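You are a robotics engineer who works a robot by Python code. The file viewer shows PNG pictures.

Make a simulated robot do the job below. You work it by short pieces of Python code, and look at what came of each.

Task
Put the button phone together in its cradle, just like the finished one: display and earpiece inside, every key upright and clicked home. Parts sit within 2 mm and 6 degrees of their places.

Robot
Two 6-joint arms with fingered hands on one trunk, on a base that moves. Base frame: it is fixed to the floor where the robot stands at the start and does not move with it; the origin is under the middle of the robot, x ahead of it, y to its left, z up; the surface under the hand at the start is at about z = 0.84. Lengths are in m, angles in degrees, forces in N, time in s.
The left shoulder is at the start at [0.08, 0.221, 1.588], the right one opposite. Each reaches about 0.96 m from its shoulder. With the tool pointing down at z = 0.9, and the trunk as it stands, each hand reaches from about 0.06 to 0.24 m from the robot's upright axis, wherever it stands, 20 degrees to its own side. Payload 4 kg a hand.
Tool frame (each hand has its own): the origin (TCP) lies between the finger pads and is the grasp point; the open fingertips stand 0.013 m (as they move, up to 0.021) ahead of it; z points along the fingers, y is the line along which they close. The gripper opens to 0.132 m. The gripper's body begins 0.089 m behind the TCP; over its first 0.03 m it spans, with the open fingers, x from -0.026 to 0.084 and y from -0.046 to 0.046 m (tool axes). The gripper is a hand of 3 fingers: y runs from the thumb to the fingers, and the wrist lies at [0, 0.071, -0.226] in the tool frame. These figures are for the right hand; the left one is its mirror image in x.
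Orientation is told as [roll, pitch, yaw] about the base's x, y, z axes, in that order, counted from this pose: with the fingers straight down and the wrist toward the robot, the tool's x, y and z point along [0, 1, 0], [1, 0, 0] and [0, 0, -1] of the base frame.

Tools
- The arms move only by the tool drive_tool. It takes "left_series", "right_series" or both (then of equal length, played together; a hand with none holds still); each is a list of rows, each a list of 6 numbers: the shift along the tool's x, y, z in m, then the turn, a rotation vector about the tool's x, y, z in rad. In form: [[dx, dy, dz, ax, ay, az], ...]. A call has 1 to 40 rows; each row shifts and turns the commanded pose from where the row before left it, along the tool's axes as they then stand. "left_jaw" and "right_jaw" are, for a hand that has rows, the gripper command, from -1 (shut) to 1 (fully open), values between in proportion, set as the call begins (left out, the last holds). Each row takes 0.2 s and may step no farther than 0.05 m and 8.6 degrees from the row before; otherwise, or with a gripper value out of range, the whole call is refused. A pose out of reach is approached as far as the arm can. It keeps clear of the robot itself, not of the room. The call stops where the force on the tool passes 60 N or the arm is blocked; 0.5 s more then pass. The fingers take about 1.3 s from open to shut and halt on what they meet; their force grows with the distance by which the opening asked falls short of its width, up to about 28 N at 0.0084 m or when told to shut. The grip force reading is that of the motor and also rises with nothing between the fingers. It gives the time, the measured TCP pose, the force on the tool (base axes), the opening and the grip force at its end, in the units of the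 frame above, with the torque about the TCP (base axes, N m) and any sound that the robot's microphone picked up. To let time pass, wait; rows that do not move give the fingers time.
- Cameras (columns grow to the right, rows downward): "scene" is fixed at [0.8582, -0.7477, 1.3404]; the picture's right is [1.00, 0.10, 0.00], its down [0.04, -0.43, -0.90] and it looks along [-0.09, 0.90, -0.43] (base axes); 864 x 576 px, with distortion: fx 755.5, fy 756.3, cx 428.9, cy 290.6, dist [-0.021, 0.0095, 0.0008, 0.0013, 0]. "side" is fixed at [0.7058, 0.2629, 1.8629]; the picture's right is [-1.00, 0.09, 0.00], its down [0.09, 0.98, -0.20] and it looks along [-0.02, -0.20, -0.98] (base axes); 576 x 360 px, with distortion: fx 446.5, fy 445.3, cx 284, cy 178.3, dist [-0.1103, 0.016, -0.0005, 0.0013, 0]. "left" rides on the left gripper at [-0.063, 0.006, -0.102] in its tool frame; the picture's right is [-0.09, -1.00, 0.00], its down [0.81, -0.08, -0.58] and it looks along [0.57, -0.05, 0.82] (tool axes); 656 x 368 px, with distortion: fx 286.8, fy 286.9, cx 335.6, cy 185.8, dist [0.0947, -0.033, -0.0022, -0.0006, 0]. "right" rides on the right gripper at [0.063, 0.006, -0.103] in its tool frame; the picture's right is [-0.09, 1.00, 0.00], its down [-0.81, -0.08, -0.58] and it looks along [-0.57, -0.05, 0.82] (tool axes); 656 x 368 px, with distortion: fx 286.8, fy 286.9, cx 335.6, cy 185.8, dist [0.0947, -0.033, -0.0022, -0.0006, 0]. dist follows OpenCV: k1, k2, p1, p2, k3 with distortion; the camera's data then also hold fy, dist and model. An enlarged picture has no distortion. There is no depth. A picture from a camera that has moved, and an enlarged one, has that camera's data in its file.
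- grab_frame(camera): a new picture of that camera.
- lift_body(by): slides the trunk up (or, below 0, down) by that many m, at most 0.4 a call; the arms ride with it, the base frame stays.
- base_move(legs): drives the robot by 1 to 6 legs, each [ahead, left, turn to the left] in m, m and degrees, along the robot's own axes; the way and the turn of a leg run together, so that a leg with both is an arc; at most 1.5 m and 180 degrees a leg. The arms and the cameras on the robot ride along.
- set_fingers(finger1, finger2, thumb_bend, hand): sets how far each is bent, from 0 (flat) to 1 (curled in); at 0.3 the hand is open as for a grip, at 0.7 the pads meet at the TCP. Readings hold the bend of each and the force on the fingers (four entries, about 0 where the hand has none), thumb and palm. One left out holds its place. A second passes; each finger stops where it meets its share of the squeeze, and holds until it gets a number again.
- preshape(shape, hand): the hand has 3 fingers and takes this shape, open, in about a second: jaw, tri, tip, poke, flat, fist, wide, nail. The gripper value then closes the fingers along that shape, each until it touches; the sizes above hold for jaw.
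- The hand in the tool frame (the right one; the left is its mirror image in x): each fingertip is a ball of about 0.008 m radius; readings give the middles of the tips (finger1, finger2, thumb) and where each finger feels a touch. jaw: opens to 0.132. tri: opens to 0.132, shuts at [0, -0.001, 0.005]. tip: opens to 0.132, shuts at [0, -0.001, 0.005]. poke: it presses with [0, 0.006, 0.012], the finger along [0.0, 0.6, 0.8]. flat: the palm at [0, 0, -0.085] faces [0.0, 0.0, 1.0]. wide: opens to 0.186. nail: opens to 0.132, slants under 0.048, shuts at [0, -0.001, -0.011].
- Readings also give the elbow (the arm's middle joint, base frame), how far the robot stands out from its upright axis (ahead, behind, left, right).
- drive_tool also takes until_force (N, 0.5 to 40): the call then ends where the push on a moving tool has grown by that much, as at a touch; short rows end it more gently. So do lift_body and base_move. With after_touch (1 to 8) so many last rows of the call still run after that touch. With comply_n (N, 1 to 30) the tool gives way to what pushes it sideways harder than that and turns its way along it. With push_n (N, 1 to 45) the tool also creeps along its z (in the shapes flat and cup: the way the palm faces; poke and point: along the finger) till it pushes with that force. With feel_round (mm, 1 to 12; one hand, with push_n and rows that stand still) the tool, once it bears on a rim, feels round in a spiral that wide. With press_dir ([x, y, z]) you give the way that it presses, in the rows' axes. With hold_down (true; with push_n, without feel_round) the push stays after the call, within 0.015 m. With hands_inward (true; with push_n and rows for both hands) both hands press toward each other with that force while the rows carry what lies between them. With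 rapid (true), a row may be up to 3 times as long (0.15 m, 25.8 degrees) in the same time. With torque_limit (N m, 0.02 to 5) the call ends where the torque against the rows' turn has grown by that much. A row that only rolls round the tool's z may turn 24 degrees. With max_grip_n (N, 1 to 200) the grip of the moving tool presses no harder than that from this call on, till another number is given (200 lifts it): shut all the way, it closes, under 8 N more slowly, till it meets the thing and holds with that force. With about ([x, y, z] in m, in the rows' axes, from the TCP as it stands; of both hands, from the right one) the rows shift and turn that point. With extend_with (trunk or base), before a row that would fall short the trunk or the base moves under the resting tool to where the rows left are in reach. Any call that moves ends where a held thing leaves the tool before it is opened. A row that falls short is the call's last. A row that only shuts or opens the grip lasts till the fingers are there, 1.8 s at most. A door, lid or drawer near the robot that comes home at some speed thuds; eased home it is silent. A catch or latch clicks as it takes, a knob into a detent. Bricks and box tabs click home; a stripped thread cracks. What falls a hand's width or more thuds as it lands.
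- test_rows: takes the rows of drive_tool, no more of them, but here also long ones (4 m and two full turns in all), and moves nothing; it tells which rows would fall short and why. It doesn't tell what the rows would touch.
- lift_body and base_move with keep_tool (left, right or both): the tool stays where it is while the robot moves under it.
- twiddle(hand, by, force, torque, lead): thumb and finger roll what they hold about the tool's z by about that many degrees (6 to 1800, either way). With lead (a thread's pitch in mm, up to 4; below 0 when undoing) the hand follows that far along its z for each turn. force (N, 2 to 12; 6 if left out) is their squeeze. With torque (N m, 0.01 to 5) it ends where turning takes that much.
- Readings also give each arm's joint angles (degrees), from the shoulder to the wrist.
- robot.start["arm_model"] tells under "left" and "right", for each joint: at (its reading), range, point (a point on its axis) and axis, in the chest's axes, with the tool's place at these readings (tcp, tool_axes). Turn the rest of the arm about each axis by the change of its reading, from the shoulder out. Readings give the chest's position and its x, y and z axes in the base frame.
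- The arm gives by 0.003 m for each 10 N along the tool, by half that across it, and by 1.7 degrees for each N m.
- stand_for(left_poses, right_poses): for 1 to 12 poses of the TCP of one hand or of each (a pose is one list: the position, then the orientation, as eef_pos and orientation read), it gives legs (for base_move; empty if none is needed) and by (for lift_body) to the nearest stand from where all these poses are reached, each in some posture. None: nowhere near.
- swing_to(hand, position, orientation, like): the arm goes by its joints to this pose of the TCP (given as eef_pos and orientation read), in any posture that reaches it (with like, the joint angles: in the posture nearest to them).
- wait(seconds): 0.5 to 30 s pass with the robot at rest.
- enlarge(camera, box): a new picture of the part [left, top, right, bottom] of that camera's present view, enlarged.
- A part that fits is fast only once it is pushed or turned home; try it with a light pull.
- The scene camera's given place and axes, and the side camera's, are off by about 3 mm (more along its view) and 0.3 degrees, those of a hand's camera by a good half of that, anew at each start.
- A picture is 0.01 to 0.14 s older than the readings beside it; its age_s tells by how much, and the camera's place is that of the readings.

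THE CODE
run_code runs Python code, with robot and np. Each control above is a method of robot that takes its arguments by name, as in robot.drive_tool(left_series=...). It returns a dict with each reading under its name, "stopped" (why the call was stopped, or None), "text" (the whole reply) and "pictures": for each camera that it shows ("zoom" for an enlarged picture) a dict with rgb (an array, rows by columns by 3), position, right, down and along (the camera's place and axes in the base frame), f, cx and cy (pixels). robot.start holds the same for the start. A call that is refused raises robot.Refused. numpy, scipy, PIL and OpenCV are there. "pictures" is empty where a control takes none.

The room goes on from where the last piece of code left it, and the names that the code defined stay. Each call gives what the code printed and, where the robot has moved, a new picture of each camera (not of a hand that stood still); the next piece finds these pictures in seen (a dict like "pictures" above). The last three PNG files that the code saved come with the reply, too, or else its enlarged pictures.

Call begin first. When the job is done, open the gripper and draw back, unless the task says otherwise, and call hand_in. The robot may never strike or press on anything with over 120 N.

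Request:
begin()

```text
The code runs in /workdir/runs/start0.
time: 0.0
left_eef_pos: [0.7287, 0.2204, 1.0565]
left_orientation: [0.0, -28.6, -0.1]
left_force: [-0.4, 0.2, -0.1]
left_torque: [0.01, 0.02, 0.01]
left_opening: 0.1323
left_finger_force: 0.0
left_shape: jaw
left_bend: [0.3, 0.3, 0.3]
left_finger forces: [0.0, 0.1, 0.1, 0.0, 0.1, 0.0]
left_fingertips: [[-0.0121, 0.0736, 0.0051], [0.0122, 0.074, 0.0044], [0.0, -0.0748, 0.004]]
left_joint angles: [0.0, 36.6, 0.0, 56.8, 0.0, -104.6, 0.0]
left_elbow: [0.3332, 0.2199, 1.3079]
right_eef_pos: [0.658, -0.237, 1.0431]
right_orientation: [0.0, 0.1, 0.1]
right_force: [0.3, 0.5, -0.2]
right_torque: [-0.01, 0.01, 0.0]
right_opening: 0.132
right_finger_force: 0.0
right_shape: jaw
right_bend: [0.3, 0.3, 0.3]
right_finger forces: [0.1, 0.0, 0.1, 0.1, 0.0, 0.0]
right_fingertips: [[0.012, 0.074, 0.0047], [-0.0116, 0.0738, 0.0046], [0.0002, -0.0747, 0.0046]]
right_joint angles: [1.5, 52.8, 0.0, 23.2, -1.1, -115.9, -1.6]
right_elbow: [0.4026, -0.2286, 1.3926]
trunk travel left (down, up): [-0.84, 0.0]
robot x, y, heading: [-0.0013, 0.0012, -0.1]
stands out: [0.807, 0.29, 0.292, 0.294]
chest position: [0.0049, -0.0004, 1.588]
chest axes: [[1.0, 0.0, -0.0039], [0.0, 1.0, 0.0], [0.0039, 0.0, 1.0]]
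at 0 s; pictures: scene, right, left, side
```

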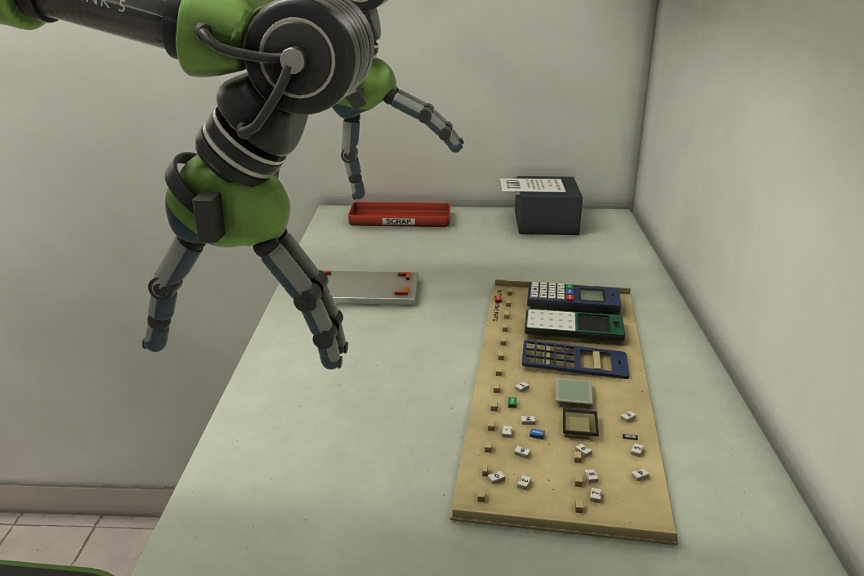

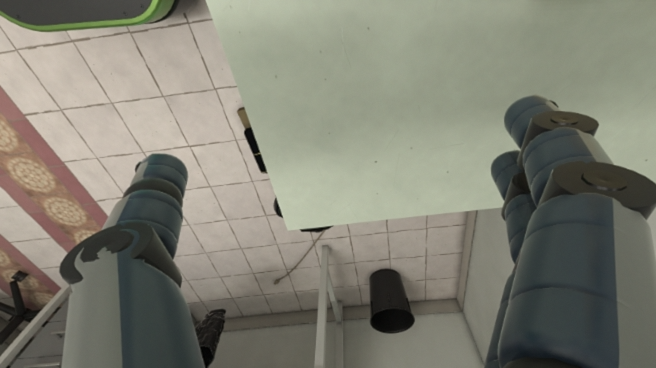

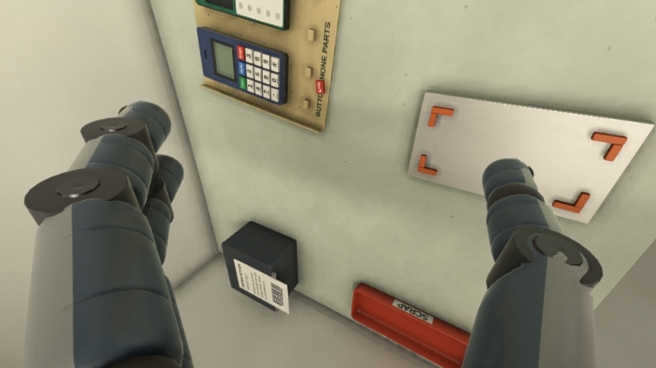

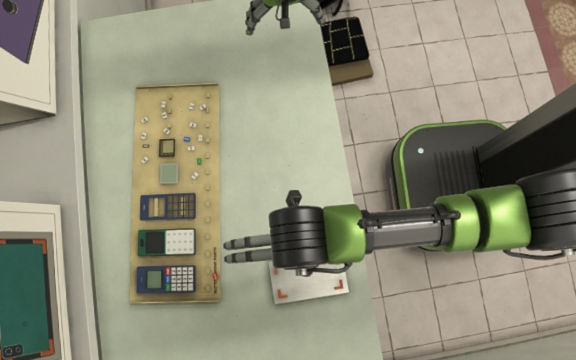

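```python
import json
print({k:(v if k not in('pictures','text') else None) for k,v in robot.start.items()})
from PIL import Image
def save(p,name):
    Image.fromarray(p['rgb']).save(name)
r=robot.enlarge(camera='scene',box=[480,270,660,390]); save(r['pictures']['zoom'],'a.png')
print({k:v for k,v in r['pictures']['zoom'].items() if k!='rgb'}, r['pictures']['zoom']['rgb'].shape)
r=robot.enlarge(camera='scene',box=[460,370,680,530]); save(r['pictures']['zoom'],'b.png')
r=robot.enlarge(camera='side',box=[120,180,240,310]); save(r['pictures']['zoom'],'c.png')
```

```text
{'stopped': None, 'text': None, 'time': 0.0, 'left_eef_pos': [0.7287, 0.2204, 1.0565], 'left_orientation': [0.0, -28.6, -0.1], 'left_force': [-0.4, 0.2, -0.1], 'left_torque': [0.01, 0.02, 0.01], 'left_opening': 0.1323, 'left_finger_force': 0.0, 'left_shape': 'jaw', 'left_bend': [0.3, 0.3, 0.3], 'left_finger forces': [0.0, 0.1, 0.1, 0.0, 0.1, 0.0], 'left_fingertips': [[-0.0121, 0.0736, 0.0051], [0.0122, 0.074, 0.0044], [0.0, -0.0748, 0.004]], 'left_joint angles': [0.0, 36.6, 0.0, 56.8, 0.0, -104.6, 0.0], 'left_elbow': [0.3332, 0.2199, 1.3079], 'right_eef_pos': [0.658, -0.237, 1.0431], 'right_orientation': [0.0, 0.1, 0.1], 'right_force': [0.3, 0.5, -0.2], 'right_torque': [-0.01, 0.01, 0.0], 'right_opening': 0.132, 'right_finger_force': 0.0, 'right_shape': 'jaw', 'right_bend': [0.3, 0.3, 0.3], 'right_finger forces': [0.1, 0.0, 0.1, 0.1, 0.0, 0.0], 'right_fingertips': [[0.012, 0.074, 0.0047], [-0.0116, 0.0738, 0.0046], [0.0002, -0.0747, 0.0046]], 'right_joint angles': [1.5, 52.8, 0.0, 23.2, -1.1, -115.9, -1.6], 'right_elbow': [0.4026, -0.2286, 1.3926], 'trunk travel left (down, up)': [-0.84, 0.0], 'robot x, y, heading': [-0.0013, 0.0012, -0.1], 'stands out': [0.807, 0.29, 0.292, 0.294], 'chest position': [0.0049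, -0.0004, 1.588], 'chest axes': [[1.0, 0.0, -0.0039], [0.0, 1.0, 0.0], [0.0039, 0.0, 1.0]], 'pictures': None, 'arm_model': {'left': {'at': [0.0, 36.61, 0.0, 56.78, 0.0, -104.58, -0.01], 'range': [[-107.0, 107.0], [-66.0, 124.0], [0.0, 0.0], [2.0, 147.0], [-164.0, 164.0], [-115.0, 115.0], [-172.0, 172.0]], 'point': [[0.0735, 0.2209, 0.104], [0.0739, 0.2209, 0.0004], [0.1413, 0.2209, -0.0896], [0.329, 0.2209, -0.277], [0.4406, 0.2209, -0.308], [0.6727, 0.2209, -0.2933], [0.6594, 0.2209, -0.3621]], 'axis': [[-0.0039, 0.0, 1.0], [0.0, -1.0, 0.0], [0.0, 0.0, 0.0], [0.0, -1.0, 0.0], [-0.998, 0.0, -0.0629], [0.0, -1.0, 0.0], [0.1903, 0.0, 0.9817]], 'slides': [False, False, False, False, False, False, False], 'tcp': [0.7204, 0.2209, -0.5249], 'tool_axes': [[0.0001, 1.0, 0.0], [0.8744, -0.0001, 0.4852], [0.4852, -0.0001, -0.8744]]}, 'right': {'at': [1.5, 52.78, 0.0, 23.24, -1.07, -115.92, -1.62], 'range': [[-107.0, 107.0], [-66.0, 124.0], [0.0, 0.0], [2.0, 147.0], [-164.0, 164.0], [-115.0, 115.0], [-172.0, 172.0]], 'point': [[0.0735, -0.2208, 0.1041], [0.0739, -0.2208, 0.0004], [0.1637, -0.2231, -0.0673], [0.3961, -0.2292, -0.1949], [0.4933, -0.2317, -0.2578], [0.7191, -0.2377, -0.3131], [0.6744, -0.2376, -0.367]], 'axis': [[0.0039, 0.0, -1.0], [-0.0262, -0.9997, -0.0001], [0.0, 0.0, 0.0], [-0.0262, -0.9997, -0.0001], [0.971, -0.0254, -0.2378], [-0.0218, -0.9996, 0.018], [-0.6386, 0.0, -0.7695]], 'slides': [False, False, False, False, False, False, False], 'tcp': [0.6496, -0.2376, -0.5391], 'tool_axes': [[0.0, 1.0, 0.0], [1.0, 0.0, 0.0054], [0.0054, 0.0, -1.0]]}}}
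{'position': array([ 0.8582, -0.7477,  1.3404]), 'right': array([0.9951, 0.099 , 0.    ]), 'down': array([ 0.0428, -0.4304, -0.9016]), 'along': array([-0.0892,  0.8972, -0.4325]), 'f': 3622.1, 'cx': -245.0, 'cy': 99.3, 'age_s': 0.066} (576, 864, 3)
at 0 s; pictures: a.png, b.png, c.png
```

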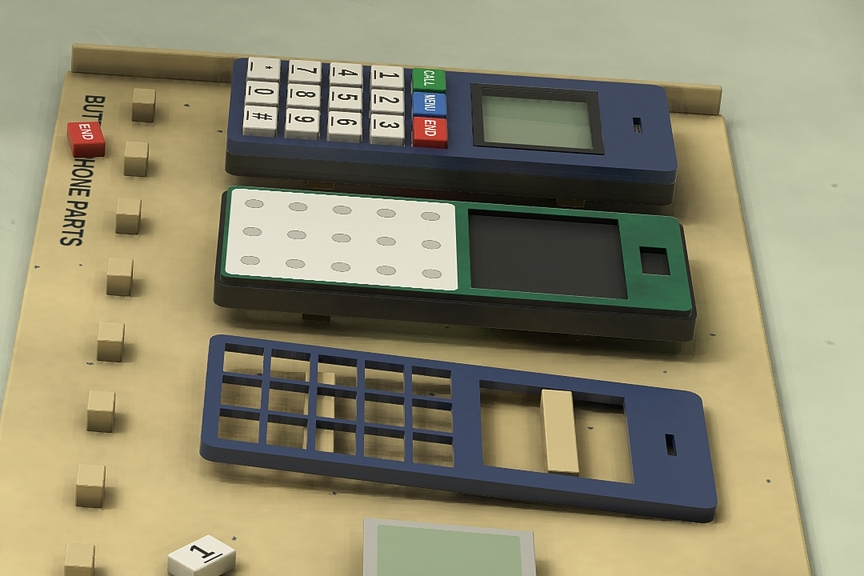

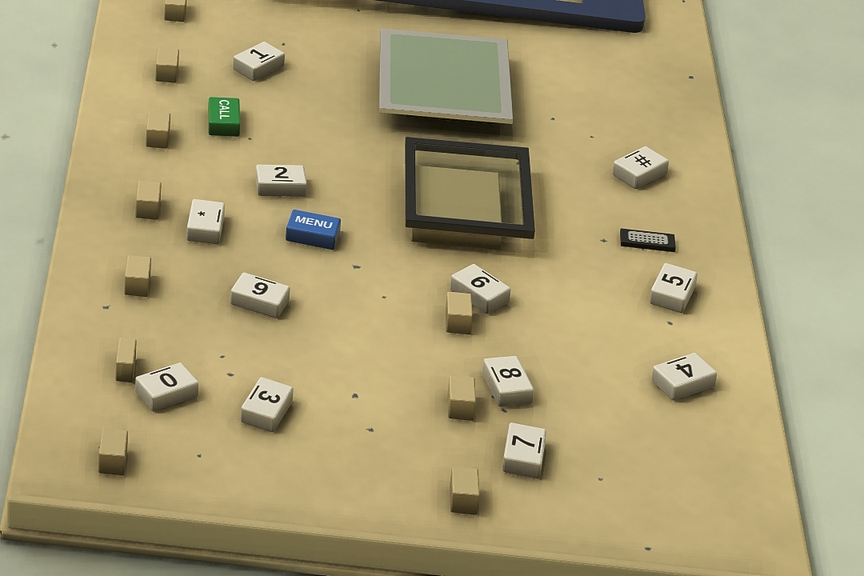

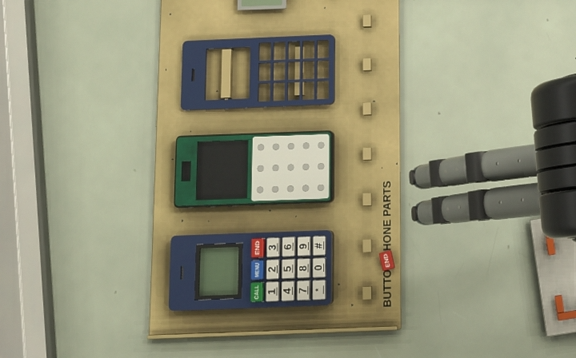

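```python
r=robot.enlarge(camera='left',box=[210,220,330,330]); save(r['pictures']['zoom'],'a.png')
r=robot.enlarge(camera='scene',box=[510,265,640,345]); save(r['pictures']['zoom'],'b.png')
r=robot.enlarge(camera='side',box=[125,80,225,200]); save(r['pictures']['zoom'],'c.png')
```

```text
at 0 s; pictures: a.png, b.png, c.png
```

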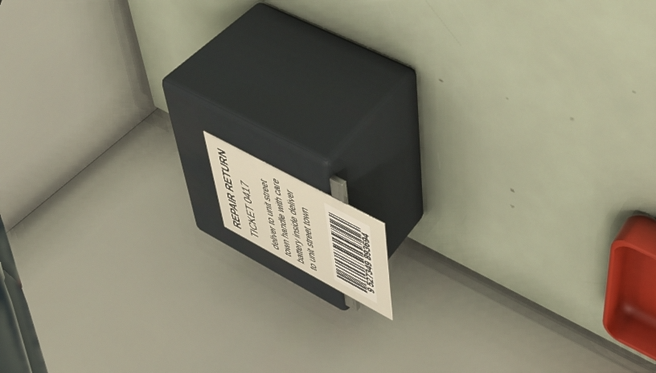

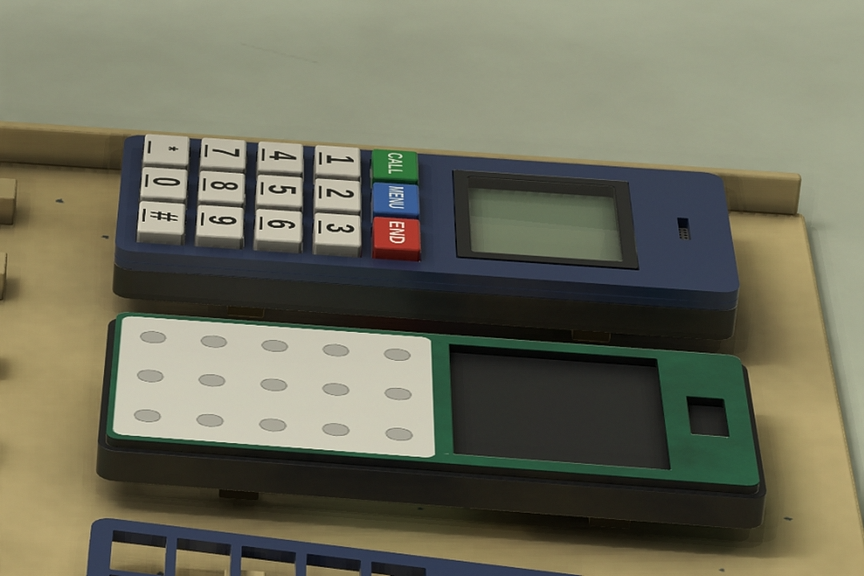

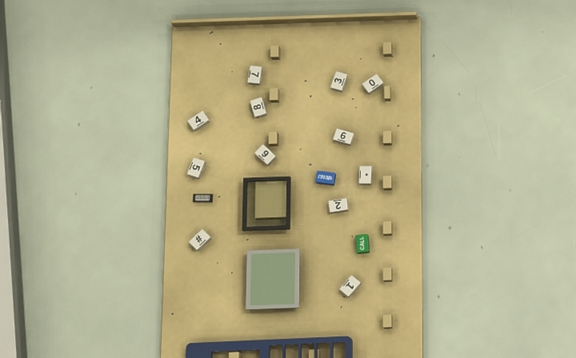

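```python
r=robot.enlarge(camera='left',box=[395,70,656,240]); save(r['pictures']['zoom'],'a.png')
r=robot.enlarge(camera='scene',box=[310,245,440,325]); save(r['pictures']['zoom'],'b.png')
r=robot.enlarge(camera='scene',box=[530,365,660,455]); save(r['pictures']['zoom'],'c.png')
```

```text
at 0 s; pictures: a.png, b.png, c.png
```

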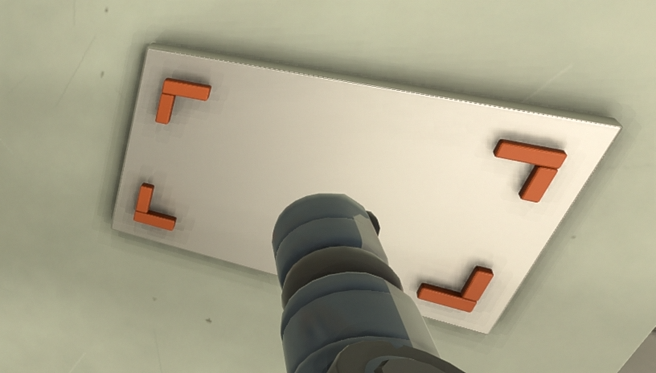

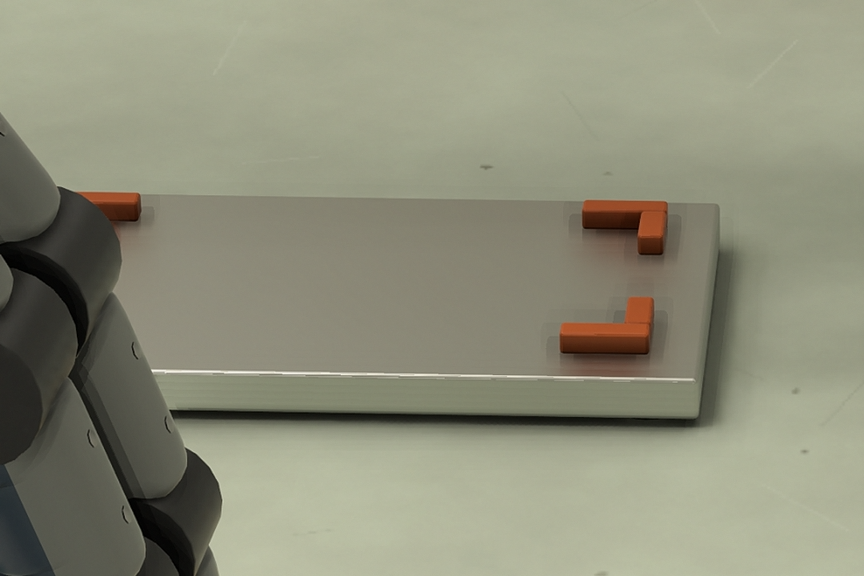

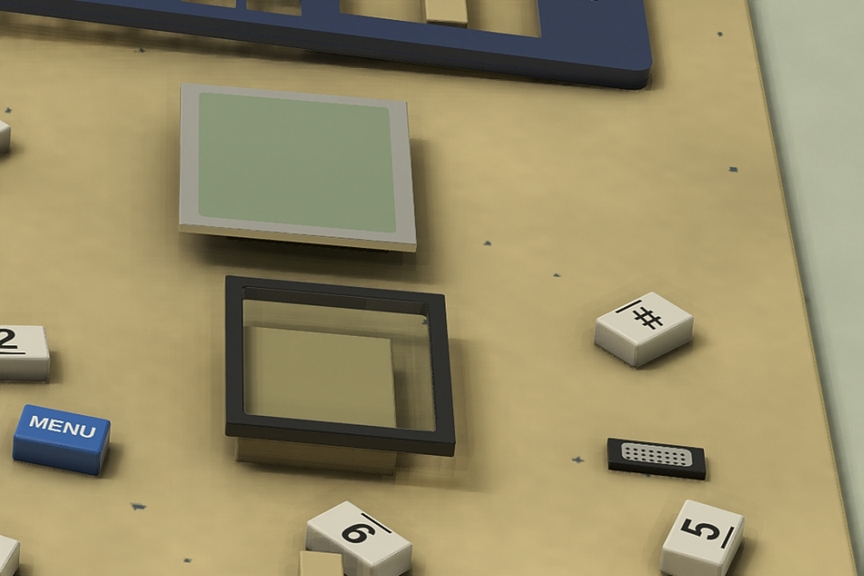

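```python
import time, os, cv2
print(os.getcwd())
from scipy.spatial.transform import Rotation as Rot
from scipy.optimize import least_squares
np.set_printoptions(precision=4,suppress=True,linewidth=160)
for k,p in robot.start['pictures'].items():
    print(k,{a:b for a,b in p.items() if a!='rgb'})
def camR(p):
    R=np.array([p['right'],p['down'],p['along']],float).T
    u,s,vt=np.linalg.svd(R); return u@vt
def ray(p,uv):
    uv=np.array(uv,float)
    if 'dist' in p and p['dist'] is not None:
        K=np.array([[p['f'],0,p['cx']],[0,p.get('fy',p['f']),p['cy']],[0,0,1]])
        n=cv2.undistortPoints(uv.reshape(1,1,2),K,np.array(p['dist'],float)).ravel()
    else:
        n=np.array([(uv[0]-p['cx'])/p['f'],(uv[1]-p['cy'])/p.get('fy',p['f'])])
    d=camR(p)@np.array([n[0],n[1],1.]); return np.array(p['position'],float),d/np.linalg.norm(d)
def onz(p,uv,z):
    o,d=ray(p,uv); return o+d*(z-o[2])/d[2]
def proj(p,X):
    X=np.atleast_2d(np.array(X,float)); c=(X-np.array(p['position']))@camR(p)
    x=c[:,0]/c[:,2]; y=c[:,1]/c[:,2]
    if 'dist' in p and p['dist'] is not None:
        k1,k2,p1,p2,k3=p['dist']; r2=x*x+y*y; s=1+k1*r2+k2*r2*r2+k3*r2**3
        x,y=x*s+2*p1*x*y+p2*(r2+2*x*x), y*s+p1*(r2+2*y*y)+2*p2*x*y
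    return np.stack([p['f']*x+p['cx'],p.get('fy',p['f'])*y+p['cy']],1)
def tri(obs):
    A=np.zeros((3,3));b=np.zeros(3);rs=[]
    for p,uv in obs:
        o,d=ray(p,uv);M=np.eye(3)-np.outer(d,d);A+=M;b+=M@o;rs.append((o,M))
    X=np.linalg.solve(A,b); return X,[round(float(np.linalg.norm(M@(X-o)))*1000,2) for o,M in rs]
P=robot.start['pictures']
S,D=P['scene'],P['side']
for n,a,b in [('1',(522,385),(195,175)),('CALL',(512,401),(199,161)),('7',(596,493),(164,105)),('4',(640,473),(145,120)),('#',(628,414),(145,160)),('END',(498,298),(215,275)),('disp',(574,390),(169.5,173)),('ear',(630,436),(146,146))]:
    print(n,tri([(S,a),(D,b)]))
print('cradle',tri([(S,(407,290)),(D,(274,268))]),onz(S,(407,290),0.86),onz(S,(409,273),0.86),onz(D,(281,296),0.86),onz(D,(342,290),0.86))
print('table edge',onz(D,(320,20),0.84),onz(D,(380,350),0.84),onz(S,(135,570),0.84),onz(S,(318,207),0.84))
print('base front',onz(D,(393,190),0.25))
```

```text
/workdir/runs/start0
scene {'position': array([ 0.8582, -0.7477,  1.3404]), 'right': array([0.9951, 0.099 , 0.    ]), 'down': array([ 0.0428, -0.4304, -0.9016]), 'along': array([-0.0892,  0.8972, -0.4325]), 'f': 755.5, 'cx': 428.9, 'cy': 290.6, 'fy': 756.3, 'dist': array([-0.021 ,  0.0095,  0.0008,  0.0013,  0.    ]), 'model': 'radial', 'age_s': 0.066}
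right {'position': array([ 0.6633, -0.1742,  1.1448]), 'right': array([ 0.9957, -0.0932, -0.0015]), 'down': array([-0.0753, -0.8146,  0.575 ]), 'along': array([-0.0548, -0.5724, -0.8181]), 'f': 286.8, 'cx': 335.6, 'cy': 185.8, 'fy': 286.9, 'dist': array([ 0.0947, -0.033 , -0.0022, -0.0006,  0.    ]), 'model': 'radial', 'age_s': 0.023}
left {'position': array([0.6838, 0.1575, 1.149 ]), 'right': array([-0.8737, -0.0926, -0.4775]), 'down': array([-0.3425,  0.8143,  0.4685]), 'along': array([ 0.3455,  0.5729, -0.7433]), 'f': 286.8, 'cx': 335.6, 'cy': 185.8, 'fy': 286.9, 'dist': array([ 0.0947, -0.033 , -0.0022, -0.0006,  0.    ]), 'model': 'radial', 'age_s': 0.043}
side {'position': array([0.7058, 0.2629, 1.8629]), 'right': array([-0.996 ,  0.0894,  0.    ]), 'down': array([ 0.0876,  0.9756, -0.2013]), 'along': array([-0.018 , -0.2005, -0.9795]), 'f': 446.5, 'cx': 284.0, 'cy': 178.3, 'fy': 445.3, 'dist': array([-0.1103,  0.016 , -0.0005,  0.0013,  0.    ]), 'model': 'radial', 'age_s': 0.052}
1 (array([0.8936, 0.0283, 0.8462]), [0.28, 0.28])
CALL (array([ 0.8822, -0.005 ,  0.8449]), [0.78, 0.78])
7 (array([ 0.9631, -0.1546,  0.843 ]), [0.27, 0.27])
4 (array([ 1.0106, -0.1203,  0.8435]), [0.04, 0.04])
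# (array([ 1.012 , -0.0192,  0.8453]), [0.01, 0.01])
END (array([0.8609, 0.2622, 0.8464]), [0.3, 0.3])
disp (array([0.9537, 0.0187, 0.849 ]), [0.39, 0.39])
ear (array([ 1.01  , -0.0549,  0.8411]), [0.1, 0.1])
cradle (array([0.7266, 0.2578, 0.8552]), [1.13, 1.13]) [0.7268 0.2477 0.86  ] [0.7223 0.3083 0.86  ] [0.7176 0.3201 0.86  ] [0.5829 0.3195 0.86  ]
table edge [ 0.5582 -0.3517  0.84  ] [0.5106 0.4597 0.84  ] [ 0.5562 -0.2921  0.84  ] [0.4968 0.6515 0.84  ]
base front [0.2796 0.0128 0.25  ]
at 0 s; pictures: none, as the robot has not moved
```

```python
R0=np.array([[0,1,0],[1,0,0],[0,0,-1.]]).T
def Rtool(ori): return Rot.from_euler('xyz',ori,degrees=True).as_matrix()@R0
def oriof(R): return Rot.from_matrix(R@R0.T).as_euler('xyz',degrees=True)
AM=robot.start['arm_model']
def fk(h,q,pts=False):
    m=AM[h];R=np.eye(3);t=np.zeros(3);ps=[]
    for i in range(7):
        a=np.array(m['axis'][i]);p=np.array(m['point'][i])
        ps.append(R@p+t)
        if np.linalg.norm(a)<.5: continue
        Ri=Rot.from_rotvec(a/np.linalg.norm(a)*np.radians(q[i]-m['at'][i])).as_matrix()
        t=R@(p-Ri@p)+t;R=R@Ri
    if pts: return ps
    return R@np.array(m['tcp'])+t, R@np.array(m['tool_axes']).T
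for h in('left','right'):
    p,R=fk(h,robot.start[h+'_joint angles']);C=np.array(robot.start['chest axes']).T
    print(C@p+robot.start['chest position'],oriof(C@R))
def rod(a,th):
    K=np.array([[0,-a[2],a[1]],[a[2],0,-a[0]],[-a[1],a[0],0]]);return np.eye(3)+np.sin(th)*K+(1-np.cos(th))*K@K
def ik_all(h,pos,Rt,chest):
    # analytic: wrist centre = point[5]
    m=AM[h];Rm=np.array(m['tool_axes']).T
    w_t=Rm.T@(np.array(m['point'][5])-np.array(m['tcp']))
    W=np.array(pos)-np.array(chest)+Rt@w_t
    sh=np.array(m['point'][1]);el=np.array(m['point'][3]);wr=np.array(m['point'][5])
    l1=np.linalg.norm(el-sh);l2=np.linalg.norm(wr-el)
    d=W-sh;r=np.hypot(d[0],d[1]);L=np.linalg.norm(d)
    if L>l1+l2-0.002: return []
    az=np.degrees(np.arctan2(d[1],d[0]))
    q0=az*(1 if h=='left' else -1)
    e1=lambda v:np.degrees(np.arctan2(v[2],np.hypot(v[0],v[1])))
    a1=np.degrees(np.arctan2(d[2],r)-np.arccos((l1*l1+L*L-l2*l2)/(2*l1*L)))
    bend=180-np.degrees(np.arccos((l1*l1+l2*l2-L*L)/(2*l1*l2)))
    q1=m['at'][1]+a1-e1(el-sh); q3=m['at'][3]+bend-(e1(wr-el)-e1(el-sh))
    ax=[np.array(a)/max(1e-9,np.linalg.norm(a)) for a in m['axis']]
    Ra=np.eye(3)
    for i,q in((0,q0),(1,q1),(3,q3)): Ra=Ra@rod(ax[i],np.radians(q-m['at'][i]))
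    # zero the wrist pitch
    R6=rod(ax[5],np.radians(-m['at'][5])); 
    a7=R6@ax[6]; sg=np.sign(a7@ax[4])
    G=Ra.T@Rt@(R6@Rm).T
    B=np.array([ax[4],ax[5],np.cross(ax[4],ax[5])]).T
    u,s,vt=np.linalg.svd(B);B=u@vt
    import warnings
    with warnings.catch_warnings():
        warnings.simplefilter('ignore'); e=Rot.from_matrix(B.T@G@B).as_euler('XYX',degrees=True)
    out=[]
    wrap=lambda x:(x+180)%360-180
    for (a,b,c) in (e,(e[0]+180,-e[1],e[2]+180)):
        q=np.array([q0,q1,0,q3,wrap(a+m['at'][4]),b,wrap(sg*c+m['at'][6])])
        rg=np.array(m['range']);mar=np.minimum(q-rg[:,0],rg[:,1]-q);mar[2]=99
        out.append((q,mar.min()))
    return out
for h in('left','right'):
    s=robot.start
    print(ik_all(h,s[h+'_eef_pos'],Rtool(s[h+'_orientation']),s['chest position']))
def reachmap(h,pos,chest):
    s=''
    for yaw in range(-180,180,10):
        so=ik_all(h,pos,Rtool([0,0,yaw]),chest)
        c='.'
        if so:
            if so[1][1]>2:c='N'
            elif so[0][1]>2:c='p'
        s+=c
    return s
print(' '*34+''.join('|' if y%90==0 else ' ' for y in range(-180,180,10)))
for bx,by,cz in[(0.15,0.1,1.25),(0.15,0.1,1.4),(0.2,0.1,1.3),(0.2,0.3,1.3),(0.2,0.3,1.45)]:
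  for h in('left','right'):
    for n,pos in[('cradle',(0.65,0.29,0.88)),('7',(0.96,-0.15,0.85)),('#',(1.01,-0.02,0.85)),('END',(0.86,0.26,0.85)),('body',(0.96,0.18,0.86))]:
        print('%.2f %.2f %.2f %-6s %-11s'%(bx,by,cz,h,n),reachmap(h,pos,(bx,by,cz)))
```

```text
[0.7232 0.2205 1.0603] [  0.0009 -28.7922   0.0026]
[ 0.6524 -0.2382  1.0464] [-0.0418 -0.0852 -0.0077]
[(array([ -0.0023,  37.8374,   0.    ,  53.5867, 179.9804, 103.0398, 179.8967]), np.float64(-15.980390718598585)), (array([  -0.0023,   37.8374,    0.    ,   53.5867,   -0.0196, -103.0398,   -0.1033]), np.float64(11.960216224991171))]
[]
                                  |        |        |        |        
0.15 0.10 1.25 left   cradle      .NNNNN........................NNNNN.
0.15 0.10 1.25 left   7           ....................................
0.15 0.10 1.25 left   #           ....................................
0.15 0.10 1.25 left   END         .NNNNNNNNNN..............NNNNNNNNNN.
0.15 0.10 1.25 left   body        NNNN...........................NNNN.
0.15 0.10 1.25 right  cradle      NNNN..NNNNNNNN..................NNNN
0.15 0.10 1.25 right  7           .NNNNN.........................NNNN.
0.15 0.10 1.25 right  #           ....................................
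0.15 0.10 1.25 right  END         NNN.NNNNN..........................N
0.15 0.10 1.25 right  body        ....................................
0.15 0.10 1.40 left   cradle      .NNNNNNNNN.................NNNNNNNN.
0.15 0.10 1.40 left   7           ....................................
0.15 0.10 1.40 left   #           ....................................
0.15 0.10 1.40 left   END         .NNNNNNNN..................NNNNNNNN.
0.15 0.10 1.40 left   body        ....................................
0.15 0.10 1.40 right  cradle      NNNN..NNNNNNNNNNNN.........NNNNNNNNN
0.15 0.10 1.40 right  7           ....................................
0.15 0.10 1.40 right  #           ....................................
0.15 0.10 1.40 right  END         ....................................
0.15 0.10 1.40 right  body        ....................................
0.20 0.10 1.30 left   cradle      .NNNNNN......................NNNNNN.
0.20 0.10 1.30 left   7           ....................................
0.20 0.10 1.30 left   #           ....................................
0.20 0.10 1.30 left   END         .NNNNNNNNN................NNNNNNNNN.
0.20 0.10 1.30 left   body        NNNNNNN.....................NNNNNNN.
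0.20 0.10 1.30 right  cradle      NNNN..NNNNNNNN..................NNNN
0.20 0.10 1.30 right  7           .NNNNNNNN...................NNNNNNN.
0.20 0.10 1.30 right  #           N.NN..............................NN
0.20 0.10 1.30 right  END         NNN..NNNNNN.....................NNNN
0.20 0.10 1.30 right  body        NN..N...............................
0.20 0.30 1.30 left   cradle      NNNNN.....................NNNNNN..NN
0.20 0.30 1.30 left   7           ....................................
0.20 0.30 1.30 left   #           ....................................
0.20 0.30 1.30 left   END         NNNNNNNNNN............NNNNNNNNNNN..N
0.20 0.30 1.30 left   body        ....................................
0.20 0.30 1.30 right  cradle      NN..NNNNNNN.....................NNNN
0.20 0.30 1.30 right  7           NNNN.........................NNNNN.N
0.20 0.30 1.30 right  #           NNN..............................NN.
0.20 0.30 1.30 right  END         N..NNNNNNNNNN..............NNNNNNNNN
0.20 0.30 1.30 right  body        N.NNNNNNN....................NNNNNNN
0.20 0.30 1.45 left   cradle      NNNNNNNN...............NNNNNNNNNN.NN
0.20 0.30 1.45 left   7           ....................................
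0.20 0.30 1.45 left   #           ....................................
0.20 0.30 1.45 left   END         NNNN........................NNNNN..N
0.20 0.30 1.45 left   body        ....................................
0.20 0.30 1.45 right  cradle      NNN.NNNNNNNNNN...............NNNNNNN
0.20 0.30 1.45 right  7           ....................................
0.20 0.30 1.45 right  #           ....................................
0.20 0.30 1.45 right  END         NN.NNNNNNNN...................NNNNNN
0.20 0.30 1.45 right  body        ....................................
at 0 s; pictures: none, as the robot has not moved
```

```python
ST=dict(robot.start)
def upd(r):
    for k,v in r.items():
        if k not in('pictures',): ST[k]=v
    return r
def pose(h='right'):
    return np.array(ST[h+'_eef_pos'],float),Rtool(ST[h+'_orientation'])
def mkrows(p0,Ra,p1,Rb,step=0.03,astep=6.0,n=None):
    rv=Rot.from_matrix(Ra.T@Rb).as_rotvec();d=np.array(p1)-p0
    if n is None: n=max(1,int(np.ceil(np.linalg.norm(d)/step)),int(np.ceil(np.degrees(np.linalg.norm(rv))/astep)))
    rows=[];R=Ra.copy();dR=Rot.from_rotvec(rv/n).as_matrix()
    for i in range(n):
        rows.append([float(x) for x in list(R.T@d/n)+list(rv/n)]);R=R@dR
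    return rows
def brief(r,h='right'):
    print('t=%.1f'%r['time'],h,r[h+'_eef_pos'],r[h+'_orientation'],'F',r[h+'_force'],'open',r[h+'_opening'],'gf',r[h+'_finger_force'],'stop:',r['stopped'])
def drive(h,rows,jaw=None,**kw):
    a={h+'_series':rows}
    if jaw is not None:a[h+'_jaw']=float(jaw)
    return upd(robot.drive_tool(**a,**kw))
def goto(h,pos,ori=None,step=0.03,astep=6.0,jaw=None,test=True,quiet=False,**kw):
    p0,Ra=pose(h)
    Rb=Ra if ori is None else (Rtool(ori) if np.ndim(ori)==1 else np.array(ori))
    rows=mkrows(p0,Ra,np.array(pos,float),Rb,step,astep)
    r=None
    for i in range(0,len(rows),40):
        r=drive(h,rows[i:i+40],jaw,**kw)
        if r['stopped']:break
    if not quiet:brief(r,h)
    return r
p0,Ra=pose('right')
rows=mkrows(p0,Ra,[0.42,-0.25,1.0],Rtool([0,0,0]))
rows+=mkrows(np.array([0.42,-0.25,1.0]),Rtool([0,0,0]),[0.40,-0.25,0.95],Rtool([0,0,90]))
r=robot.test_rows(right_series=rows);print(r['text']); print(r.keys())
for x in (0.3,0.35,0.4,0.45,0.5,0.55):
    print(x,reachmap('right',(x,-0.25,0.95),(0,0,1.588)))
```

```text
right hand would fall short: row 1, 2, 3, 4, 5, 6, 7, 8, 9 (row 1: joint 5 at its end (1 is at the shoulder); short by 0.026 m and 0.0 degrees; another posture of the arm reaches the last pose; with extend_with the robot looks for a place from which the rows are in reach)
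right fingertips at the last pose, as now bent (base frame): [[0.384, -0.176, 0.947], [0.408, -0.176, 0.947], [0.396, -0.325, 0.948]]
dict_keys(['stopped', 'text', 'right hand would fall short', 'right fingertips at the last pose, as now bent (base frame)', 'pictures'])
0.3 NNNNNNNNNNN.............NNNNNNNNNNN.
0.35 NNNNNNNNNNN.............NNNNNNNNNNN.
0.4 .NNNNNNNNNNN............NNNNNNNNNNN.
0.45 .NNNNNNNNNNN............NNNNNNNNNNN.
0.5 .NNNNNNNNNNNN..........NNNNNNNNNNNN.
0.55 .NNNNNNNNNNNNN........NNNNNNNNNNNNNN
at 0 s; pictures: scene, side
```

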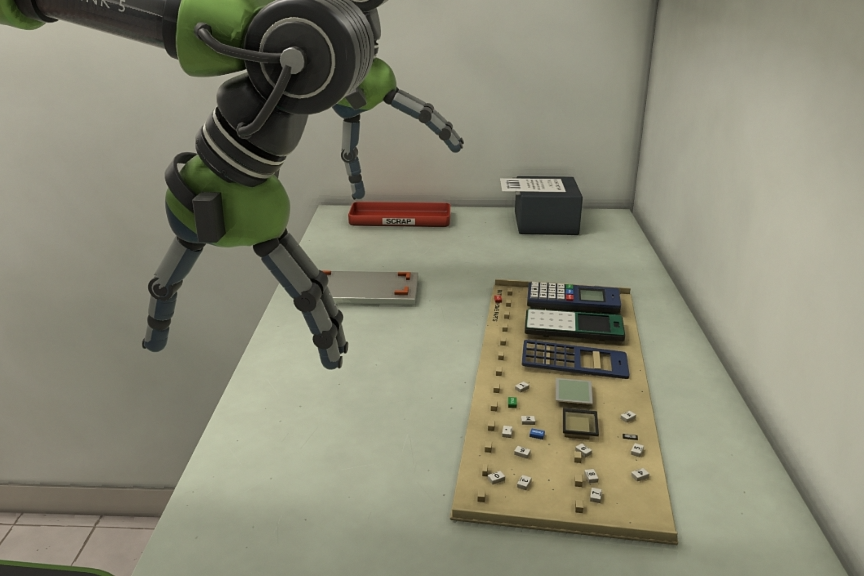

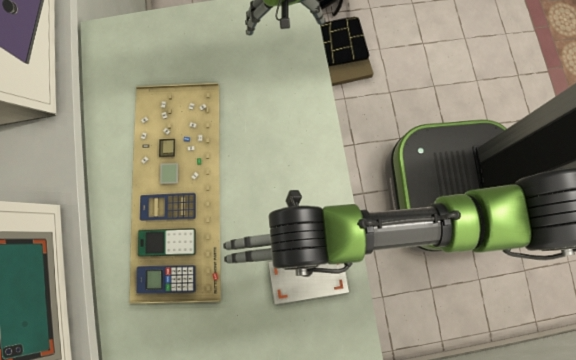

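```python
p0,Ra=pose('right')
rows=mkrows(p0,Ra,[0.655,-0.24,1.02],Rtool([0,0,100]))
rows+=mkrows(np.array([0.655,-0.24,1.02]),Rtool([0,0,100]),[0.36,-0.25,0.95],Rtool([0,0,100]))
r=robot.test_rows(right_series=rows);print(r['text'])
if 'fall short' not in r['text']:
    r=drive('right',rows);print(r['text'])
```

```text
every row is in reach
right fingertips at the last pose, as now bent (base frame): [[0.331, -0.179, 0.945], [0.355, -0.175, 0.945], [0.369, -0.324, 0.947]]
time: 6.2
left_eef_pos: [0.7273, 0.2203, 1.0568]
left_orientation: [0.0, -28.6, -0.1]
left_force: [0.0, -0.1, -0.4]
left_torque: [0.02, -0.01, -0.01]
left_opening: 0.1323
left_finger_force: 0.0
left_shape: jaw
left_bend: [0.3, 0.3, 0.3]
left_finger forces: [0.1, 0.0, 0.1, 0.0, 0.0, 0.0]
left_fingertips: [[-0.0121, 0.0736, 0.0051], [0.0122, 0.074, 0.0044], [0.0, -0.0748, 0.004]]
left_joint angles: [0.0, 37.0, 0.0, 55.9, 0.0, -104.3, 0.0]
left_elbow: [0.3375, 0.2218, 1.3087]
right_eef_pos: [0.3578, -0.248, 0.9502]
right_orientation: [0.0, 0.1, 100.1]
right_force: [0.1, 0.7, 0.3]
right_torque: [0.03, 0.0, -0.01]
right_opening: 0.132
right_finger_force: 0.1
right_shape: jaw
right_bend: [0.3, 0.3, 0.3]
right_finger forces: [0.1, 0.0, 0.1, 0.0, 0.1, 0.1]
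right_fingertips: [[0.012, 0.074, 0.0047], [-0.0116, 0.0738, 0.0046], [0.0002, -0.0747, 0.0046]]
right_joint angles: [-9.1, -17.4, 0.0, 106.6, -40.2, -88.6, -90.1]
right_elbow: [0.0039, -0.2333, 1.2186]
right joints allow a turn about the tool's z of: [40.0, -70.0]
trunk travel left (down, up): [-0.84, 0.0]
robot x, y, heading: [-0.0013, 0.0012, -0.1]
stands out: [0.806, 0.29, 0.292, 0.336]
chest position: [0.0032, -0.0006, 1.5865]
chest axes: [[1.0, 0.0, -0.0017], [0.0, 1.0, 0.0001], [0.0017, -0.0001, 1.0]]
at 6 s; pictures: scene, right, side
```

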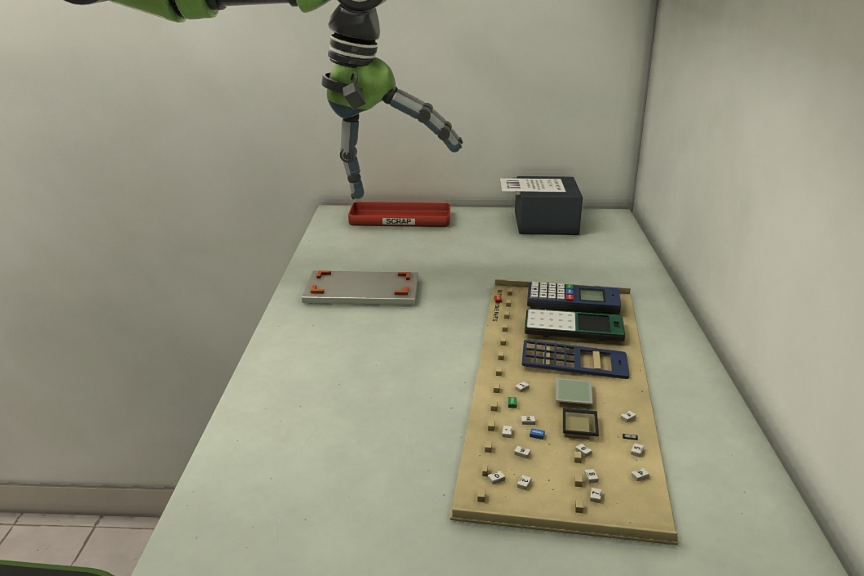

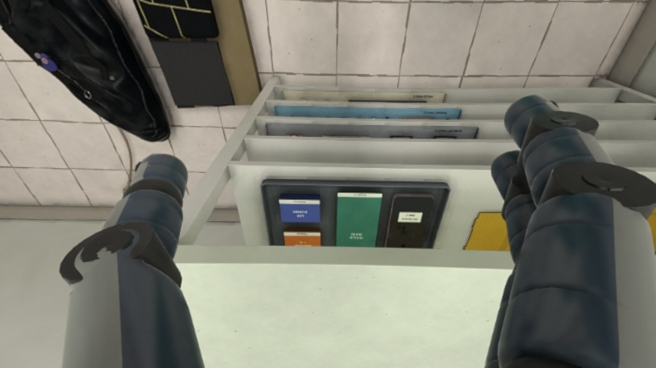

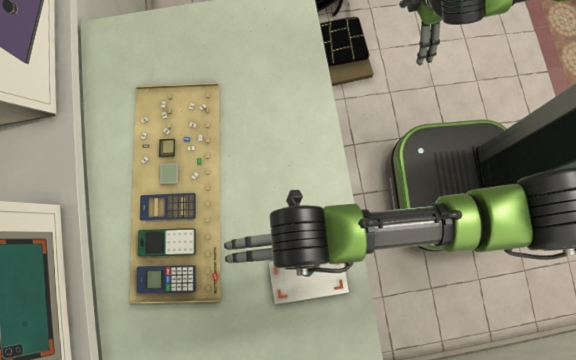

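```python
p=seen['right']
for uv in[(275,78),(430,79),(600,80)]: print('floor',onz(p,uv,0.0))
for uv in[(180,263),(350,266),(505,269)]: print('edge',onz(p,uv,0.84))
print('box',onz(p,(258,100),0.0),onz(p,(240,0),0.0), onz(D,(372,78),0.03))
for bx,by,cz in[(0.2,0.2,1.2),(0.2,0.2,1.3),(0.2,0.2,1.4),(0.2,0.15,1.3),(0.2,0.4,1.3),(0.2,0.45,1.4),(0.1,0.45,1.4)]:
    for n,pos in[('cradle',(0.62,0.29,0.88)),('7',(0.96,-0.15,0.85)),('#',(1.01,-0.02,0.85)),('END',(0.86,0.26,0.85)),('body',(0.96,0.18,0.86))]:
        print('%.2f %.2f %.2f %-6s %-11s'%(bx,by,cz,'right',n),reachmap('right',pos,(bx,by,cz)))
r=robot.enlarge(camera='right',box=[170,60,620,290]); save(r['pictures']['zoom'],'a.png')
```

```text
floor [ 0.5898 -0.4433  0.    ]
floor [0.5498 0.0965 0.    ]
floor [0.5199 0.6651 0.    ]
edge [ 0.5563 -0.3993  0.84  ]
edge [ 0.5483 -0.2164  0.84  ]
edge [ 0.536 -0.049  0.84 ]
box [ 0.6727 -0.5086  0.    ] [ 0.3778 -0.5354  0.    ] [ 0.2427 -0.531   0.03  ]
0.20 0.20 1.20 right  cradle      NNN...NNNN.........................N
0.20 0.20 1.20 right  7           NNNNNNNNN.................NNNNNNNN..
0.20 0.20 1.20 right  #           .NNNNNN.......................NNNNNN
0.20 0.20 1.20 right  END         NN..NNNNNNNNN................NNNNNNN
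0.20 0.20 1.20 right  body        N..NNNNNNN....................NNNNNN
0.20 0.20 1.30 right  cradle      NNNN..NNNNNNN....................NNN
0.20 0.20 1.30 right  7           NNNNNNN.....................NNNNNNN.
0.20 0.20 1.30 right  #           .NNN.............................NNN
0.20 0.20 1.30 right  END         NN..NNNNNNNNNNN.............NNNNNNNN
0.20 0.20 1.30 right  body        N..NNNNN........................NNNN
0.20 0.20 1.40 right  cradle      NNNN..NNNNNNNNN................NNNNN
0.20 0.20 1.40 right  7           NNN.............................NNN.
0.20 0.20 1.40 right  #           ....................................
0.20 0.20 1.40 right  END         NN..NNNNNNN....................NNNNN
0.20 0.20 1.40 right  body        .N..................................
0.20 0.15 1.30 right  cradle      NNNN..NNNNNNN....................NNN
0.20 0.15 1.30 right  7           .NNNNNNN....................NNNNNNN.
0.20 0.15 1.30 right  #           ..NNN............................NNN
0.20 0.15 1.30 right  END         NNN.NNNNNNNNN.................NNNNNN
0.20 0.15 1.30 right  body        NN.NNNN...........................NN
0.20 0.40 1.30 right  cradle      N..NNNNNN......................NNNNN
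0.20 0.40 1.30 right  7           ....................................
0.20 0.40 1.30 right  #           ....................................
0.20 0.40 1.30 right  END         ..NNNNNNNNNN...............NNNNNNNNN
0.20 0.40 1.30 right  body        .NNNNNNNN...................NNNNNNNN
0.20 0.45 1.40 right  cradle      N.NNNNNNNNN.................NNNNNNNN
0.20 0.45 1.40 right  7           ....................................
0.20 0.45 1.40 right  #           ....................................
0.20 0.45 1.40 right  END         ..NNNNNNNNNNNNN........NNNNNNNNNNNNN
0.20 0.45 1.40 right  body        .NNNN..........................NNNN.
0.10 0.45 1.40 right  cradle      ..NNNNNNNNN.................NNNNNNNN
0.10 0.45 1.40 right  7           ....................................
0.10 0.45 1.40 right  #           ....................................
0.10 0.45 1.40 right  END         .NNNNN..........................NNNN
0.10 0.45 1.40 right  body        ....................................
at 6 s; pictures: a.png
```

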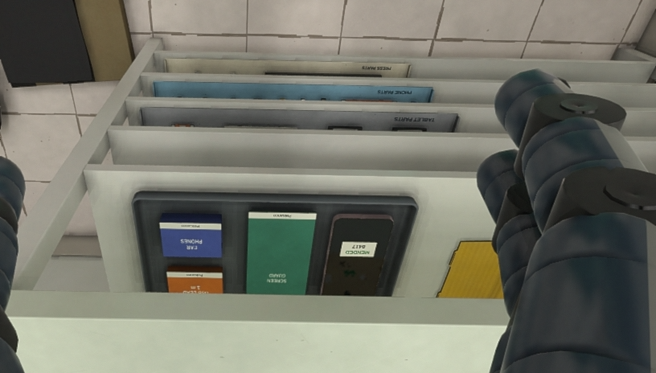

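```python
print('wall floor',onz(S,(5,513),0.0),onz(S,(150,517),0.0),'table far',onz(S,(320,206),0.84),onz(S,(632,209),0.84), 'back wall',onz(S,(850,572),0.84))
def ikb(h,pos,Rt,base,cz):
    Rz=Rot.from_euler('z',base[2],degrees=True).as_matrix()
    pl=Rz.T@(np.array(pos,float)-np.array([base[0],base[1],0]))
    so=ik_all(h,pl,Rz.T@Rt,(0.002,0,cz))
    return so[1] if so else None
def elbow_of(h,q,base,cz):
    Rz=Rot.from_euler('z',base[2],degrees=True).as_matrix()
    return Rz@fk(h,q,True)[3]+np.array([base[0],base[1],cz])
def rmap(h,pos,base,cz):
    s=''
    for yaw in range(0,360,10):
        so=ikb(h,pos,Rtool([0,0,yaw]),base,cz)
        s+='N' if so is not None and so[1]>1.5 else '.'
    return s
print(' '*24+''.join('|' if y%90==0 else ' ' for y in range(0,360,10)))
for base in[(0.215,0.22,3.5),(0.215,0.3,3.5)]:
  for n,pos in[('cradle',(0.61,0.29,0.875)),('7',(0.96,-0.155,0.85)),('#',(1.012,-0.02,0.85)),('4',(1.012,-0.12,0.85)),('END',(0.86,0.26,0.85)),('body',(0.95,0.165,0.86)),('cover',(0.95,0.09,0.86))]:
    for cz in(1.15,1.25,1.35,1.45,1.55):
        print('%.2f %.2f %-13s'%(base[1],cz,n),rmap('right',pos,base,cz))
for q in([10,-10,0,125,0,-60,0],[5,10,0,120,0,-70,0],[15,20,0,110,0,-80,0]):
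    p,R=fk('left',q);print(q,p,oriof(R),fk('left',q,True)[3],fk('left',q,True)[5])
```

```text
wall floor [-0.368  0.62   0.   ] [0.0089 0.6451 0.    ] table far [0.4994 0.6578 0.84  ] [1.1178 0.7015 0.84  ] back wall [ 1.1729 -0.2329  0.84  ]
                        |        |        |        |        
0.22 1.15 cradle        ....................................
0.22 1.25 cradle        ................NNNNNN..NNNNN.......
0.22 1.35 cradle        ..............NNNNNNNN..NNNNNNN.....
0.22 1.45 cradle        ............NNNNNNNNNN..NNNNNNNNNN..
0.22 1.55 cradle        N.......NNNNNNNNNNNNNN.NNNNNNNNNNNNN
0.22 1.15 7             .......NNNNNNNNN..NNNNNNNNN.........
0.22 1.25 7             .......NNNNNNNNN..NNNNNNNNNN........
0.22 1.35 7             .........NNNNNNN..NNNNNNN...........
0.22 1.45 7             ..............NNN.NN................
0.22 1.55 7             ....................................
0.22 1.15 #             .........NNNNNNNN..NNNNNNNNN........
0.22 1.25 #             ..........NNNNNNN..NNNNNNN..........
0.22 1.35 #             .............NNNNN.NNNN.............
0.22 1.45 #             ....................................
0.22 1.55 #             ....................................
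0.22 1.15 4             .........NNNNNNNN.NNNNNNNN..........
0.22 1.25 4             ...........NNNNNN.NNNNNN............
0.22 1.35 4             ..............NNN.NNN...............
0.22 1.45 4             ....................................
0.22 1.55 4             ....................................
0.22 1.15 END           .............NNNNNNN..NNNNNNN.......
0.22 1.25 END           ...........NNNNNNNNN..NNNNNNNNN.....
0.22 1.35 END           .......NNNNNNNNNNNNN..NNNNNNNNNNNNN.
0.22 1.45 END           ............NNNNNNNN..NNNNNNNN......
0.22 1.55 END           ....................................
0.22 1.15 body          ..........NNNNNNNNN..NNNNNNNN.......
0.22 1.25 body          ........NNNNNNNNNNN..NNNNNNNNNNN....
0.22 1.35 body          ...........NNNNNNNN..NNNNNNNN.......
0.22 1.45 body          ...............NNNN.NNNNN...........
0.22 1.55 body          ....................................
0.22 1.15 cover         ..........NNNNNNNN..NNNNNNNN........
0.22 1.25 cover         ........NNNNNNNNNN..NNNNNNNNNNN.....
0.22 1.35 cover         .........NNNNNNNNNN.NNNNNNNNN.......
0.22 1.45 cover         .............NNNNNN.NNNNN...........
0.22 1.55 cover         ....................................
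0.30 1.15 cradle        ....................................
0.30 1.25 cradle        ................NNNNN..NNNNN........
0.30 1.35 cradle        ..............NNNNNNN..NNNNNNN......
0.30 1.45 cradle        ...........NNNNNNNNNN..NNNNNNNNN....
0.30 1.55 cradle        ........NNNNNNNNNNNNN.NNNNNNNNNNNNN.
0.30 1.15 7             ......NNNNNNNNNN.NNNNNNNNNN.........
0.30 1.25 7             ........NNNNNNNN.NNNNNNNN...........
0.30 1.35 7             ...........NNNNN.NNNNN..............
0.30 1.45 7             ....................................
0.30 1.55 7             ....................................
0.30 1.15 #             .........NNNNNNNN..NNNNNNN..........
0.30 1.25 #             ..........NNNNNNN.NNNNNNN...........
0.30 1.35 #             .............NNNN.NNNN..............
0.30 1.45 #             ....................................
0.30 1.55 #             ....................................
0.30 1.15 4             ..........NNNNNN..NNNNNN............
0.30 1.25 4             ............NNNN..NNNN..............
0.30 1.35 4             ....................................
0.30 1.45 4             ....................................
0.30 1.55 4             ....................................
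0.30 1.15 END           .............NNNNNN..NNNNNNN........
0.30 1.25 END           ...........NNNNNNNN..NNNNNNNNN......
0.30 1.35 END           .........NNNNNNNNNN..NNNNNNNNNNN....
0.30 1.45 END           .........NNNNNNNNNNN.NNNNNNNNNNN....
0.30 1.55 END           ...............NNNNN.NNNN...........
0.30 1.15 body          ..........NNNNNNNN..NNNNNNNN........
0.30 1.25 body          ........NNNNNNNNNN..NNNNNNNNNNN.....
0.30 1.35 body          .........NNNNNNNNN..NNNNNNNNN.......
0.30 1.45 body          .............NNNNNN.NNNNN...........
0.30 1.55 body          ....................................
0.30 1.15 cover         ..........NNNNNNN...NNNNNNN.........
0.30 1.25 cover         ........NNNNNNNNNN.NNNNNNNNNNN......
0.30 1.35 cover         ........NNNNNNNNNN.NNNNNNNNNN.......
0.30 1.45 cover         ............NNNNNN.NNNNNN...........
0.30 1.55 cover         ....................................
[10, -10, 0, 125, 0, -60, 0] [ 0.5962  0.3128 -0.314 ] [-179.5456  -84.7876 -170.4506] [ 0.048   0.2161 -0.3755] [ 0.3686  0.2727 -0.2641]
[5, 10, 0, 120, 0, -70, 0] [ 0.6956  0.2752 -0.1995] [-179.8753  -79.7852 -175.121 ] [ 0.1773  0.2298 -0.3619] [ 0.4619  0.2548 -0.17  ]
[15, 20, 0, 110, 0, -80, 0] [ 0.7276  0.3958 -0.2164] [-163.8791  -89.7834  178.8813] [ 0.2335  0.2633 -0.3384] [ 0.5093  0.3374 -0.1465]
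at 6 s; pictures: none, as the robot has not moved
```

```python
def chestT():
    return np.array(ST['chest position']),np.array(ST['chest axes']).T
def joint_rows(h,q1,maxd=0.035,maxa=6.5):
    q0=np.array(ST[h+'_joint angles'],float);q1=np.array(q1,float)
    for n in range(1,200):
        Ps=[fk(h,q0+(q1-q0)*i/n) for i in range(n+1)]
        rows=[]
        for (pa,Ra),(pb,Rb) in zip(Ps[:-1],Ps[1:]):
            rows.append([float(x) for x in list(Ra.T@(pb-pa))+list(Rot.from_matrix(Ra.T@Rb).as_rotvec())])
        a=np.array(rows)
        if np.linalg.norm(a[:,:3],axis=1).max()<maxd and np.degrees(np.linalg.norm(a[:,3:],axis=1).max())<maxa: return rows
qL=[4,2,0,138,0,-50,0]
print(fk('left',qL)[0],fk('left',qL,True)[3],fk('left',qL,True)[5])
rows=joint_rows('left',qL);print(len(rows));r=robot.test_rows(left_series=rows);print(r['text'])
if 'fall short' not in r['text']:
    r=drive('left',rows,jaw=-0.5);brief(r,'left');print(r['left_joint angles'])
r=goto('right',[0.50,-0.22,1.10],[0,0,120])
r=upd(robot.preshape(shape='nail',hand='right'));print(r['text'])
```

```text
[ 0.5909  0.2571 -0.0425] [ 0.1262  0.2245 -0.3728] [ 0.3735  0.2418 -0.1342]
23
every row is in reach
left fingertips at the last pose, as now bent (base frame): [[0.555, 0.242, 1.602], [0.553, 0.266, 1.602], [0.649, 0.26, 1.487]]
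t=12.0 left [0.597, 0.2573, 1.5405] [179.9, -49.9, -175.9] F [0.3, 0.5, -0.2] open 0.0334 gf 0.2 stop: None
[4.0, 1.5, 0.0, 138.2, 0.2, -49.5, -0.2]
t=14.2 right [0.4974, -0.2237, 1.1004] [0.0, 0.1, 119.8] F [0.1, -0.7, -1.2] open 0.132 gf 0.0 stop: None
time: 15.1
left_eef_pos: [0.5976, 0.2555, 1.5413]
left_orientation: [179.9, -49.9, -175.9]
left_force: [-0.5, -0.5, 0.0]
left_torque: [0.02, -0.02, -0.04]
left_opening: 0.0334
left_finger_force: 0.0
left_shape: jaw
left_bend: [0.6, 0.6, 0.6]
left_finger forces: [0.0, 0.0, 0.0, 0.0, 0.0, 0.0]
left_fingertips: [[-0.0126, 0.0239, 0.0045], [0.0117, 0.0242, 0.0052], [0.0004, -0.0262, 0.0034]]
left_joint angles: [4.0, 1.4, 0.0, 138.4, 0.1, -49.7, -0.2]
left_elbow: [0.1284, 0.2214, 1.2144]
right_eef_pos: [0.4979, -0.2236, 1.1]
right_orientation: [0.0, 0.1, 119.8]
right_force: [-0.5, -0.1, 0.0]
right_torque: [0.0, -0.01, 0.01]
right_opening: 0.132
right_finger_force: 0.1
right_shape: nail
right_bend: [0.3, 0.3, 0.3]
right_finger forces: [0.0, 0.0, 0.0, 0.0, 0.0, 0.1]
right_fingertips: [[0.012, 0.074, 0.0047], [-0.0116, 0.0738, 0.0046], [0.0002, -0.0747, 0.0046]]
right_joint angles: [-8.9, 3.3, 0.0, 111.9, -37.3, -96.7, -121.6]
right_elbow: [0.1378, -0.2139, 1.2123]
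trunk travel left (down, up): [-0.84, 0.0]
robot x, y, heading: [-0.0013, 0.0012, -0.1]
stands out: [0.629, 0.29, 0.298, 0.303]
chest position: [0.0033, -0.0004, 1.5872]
chest axes: [[1.0, 0.0, -0.0019], [0.0, 1.0, -0.0001], [0.0019, 0.0001, 1.0]]
at 15 s; pictures: scene, right, left, side
```

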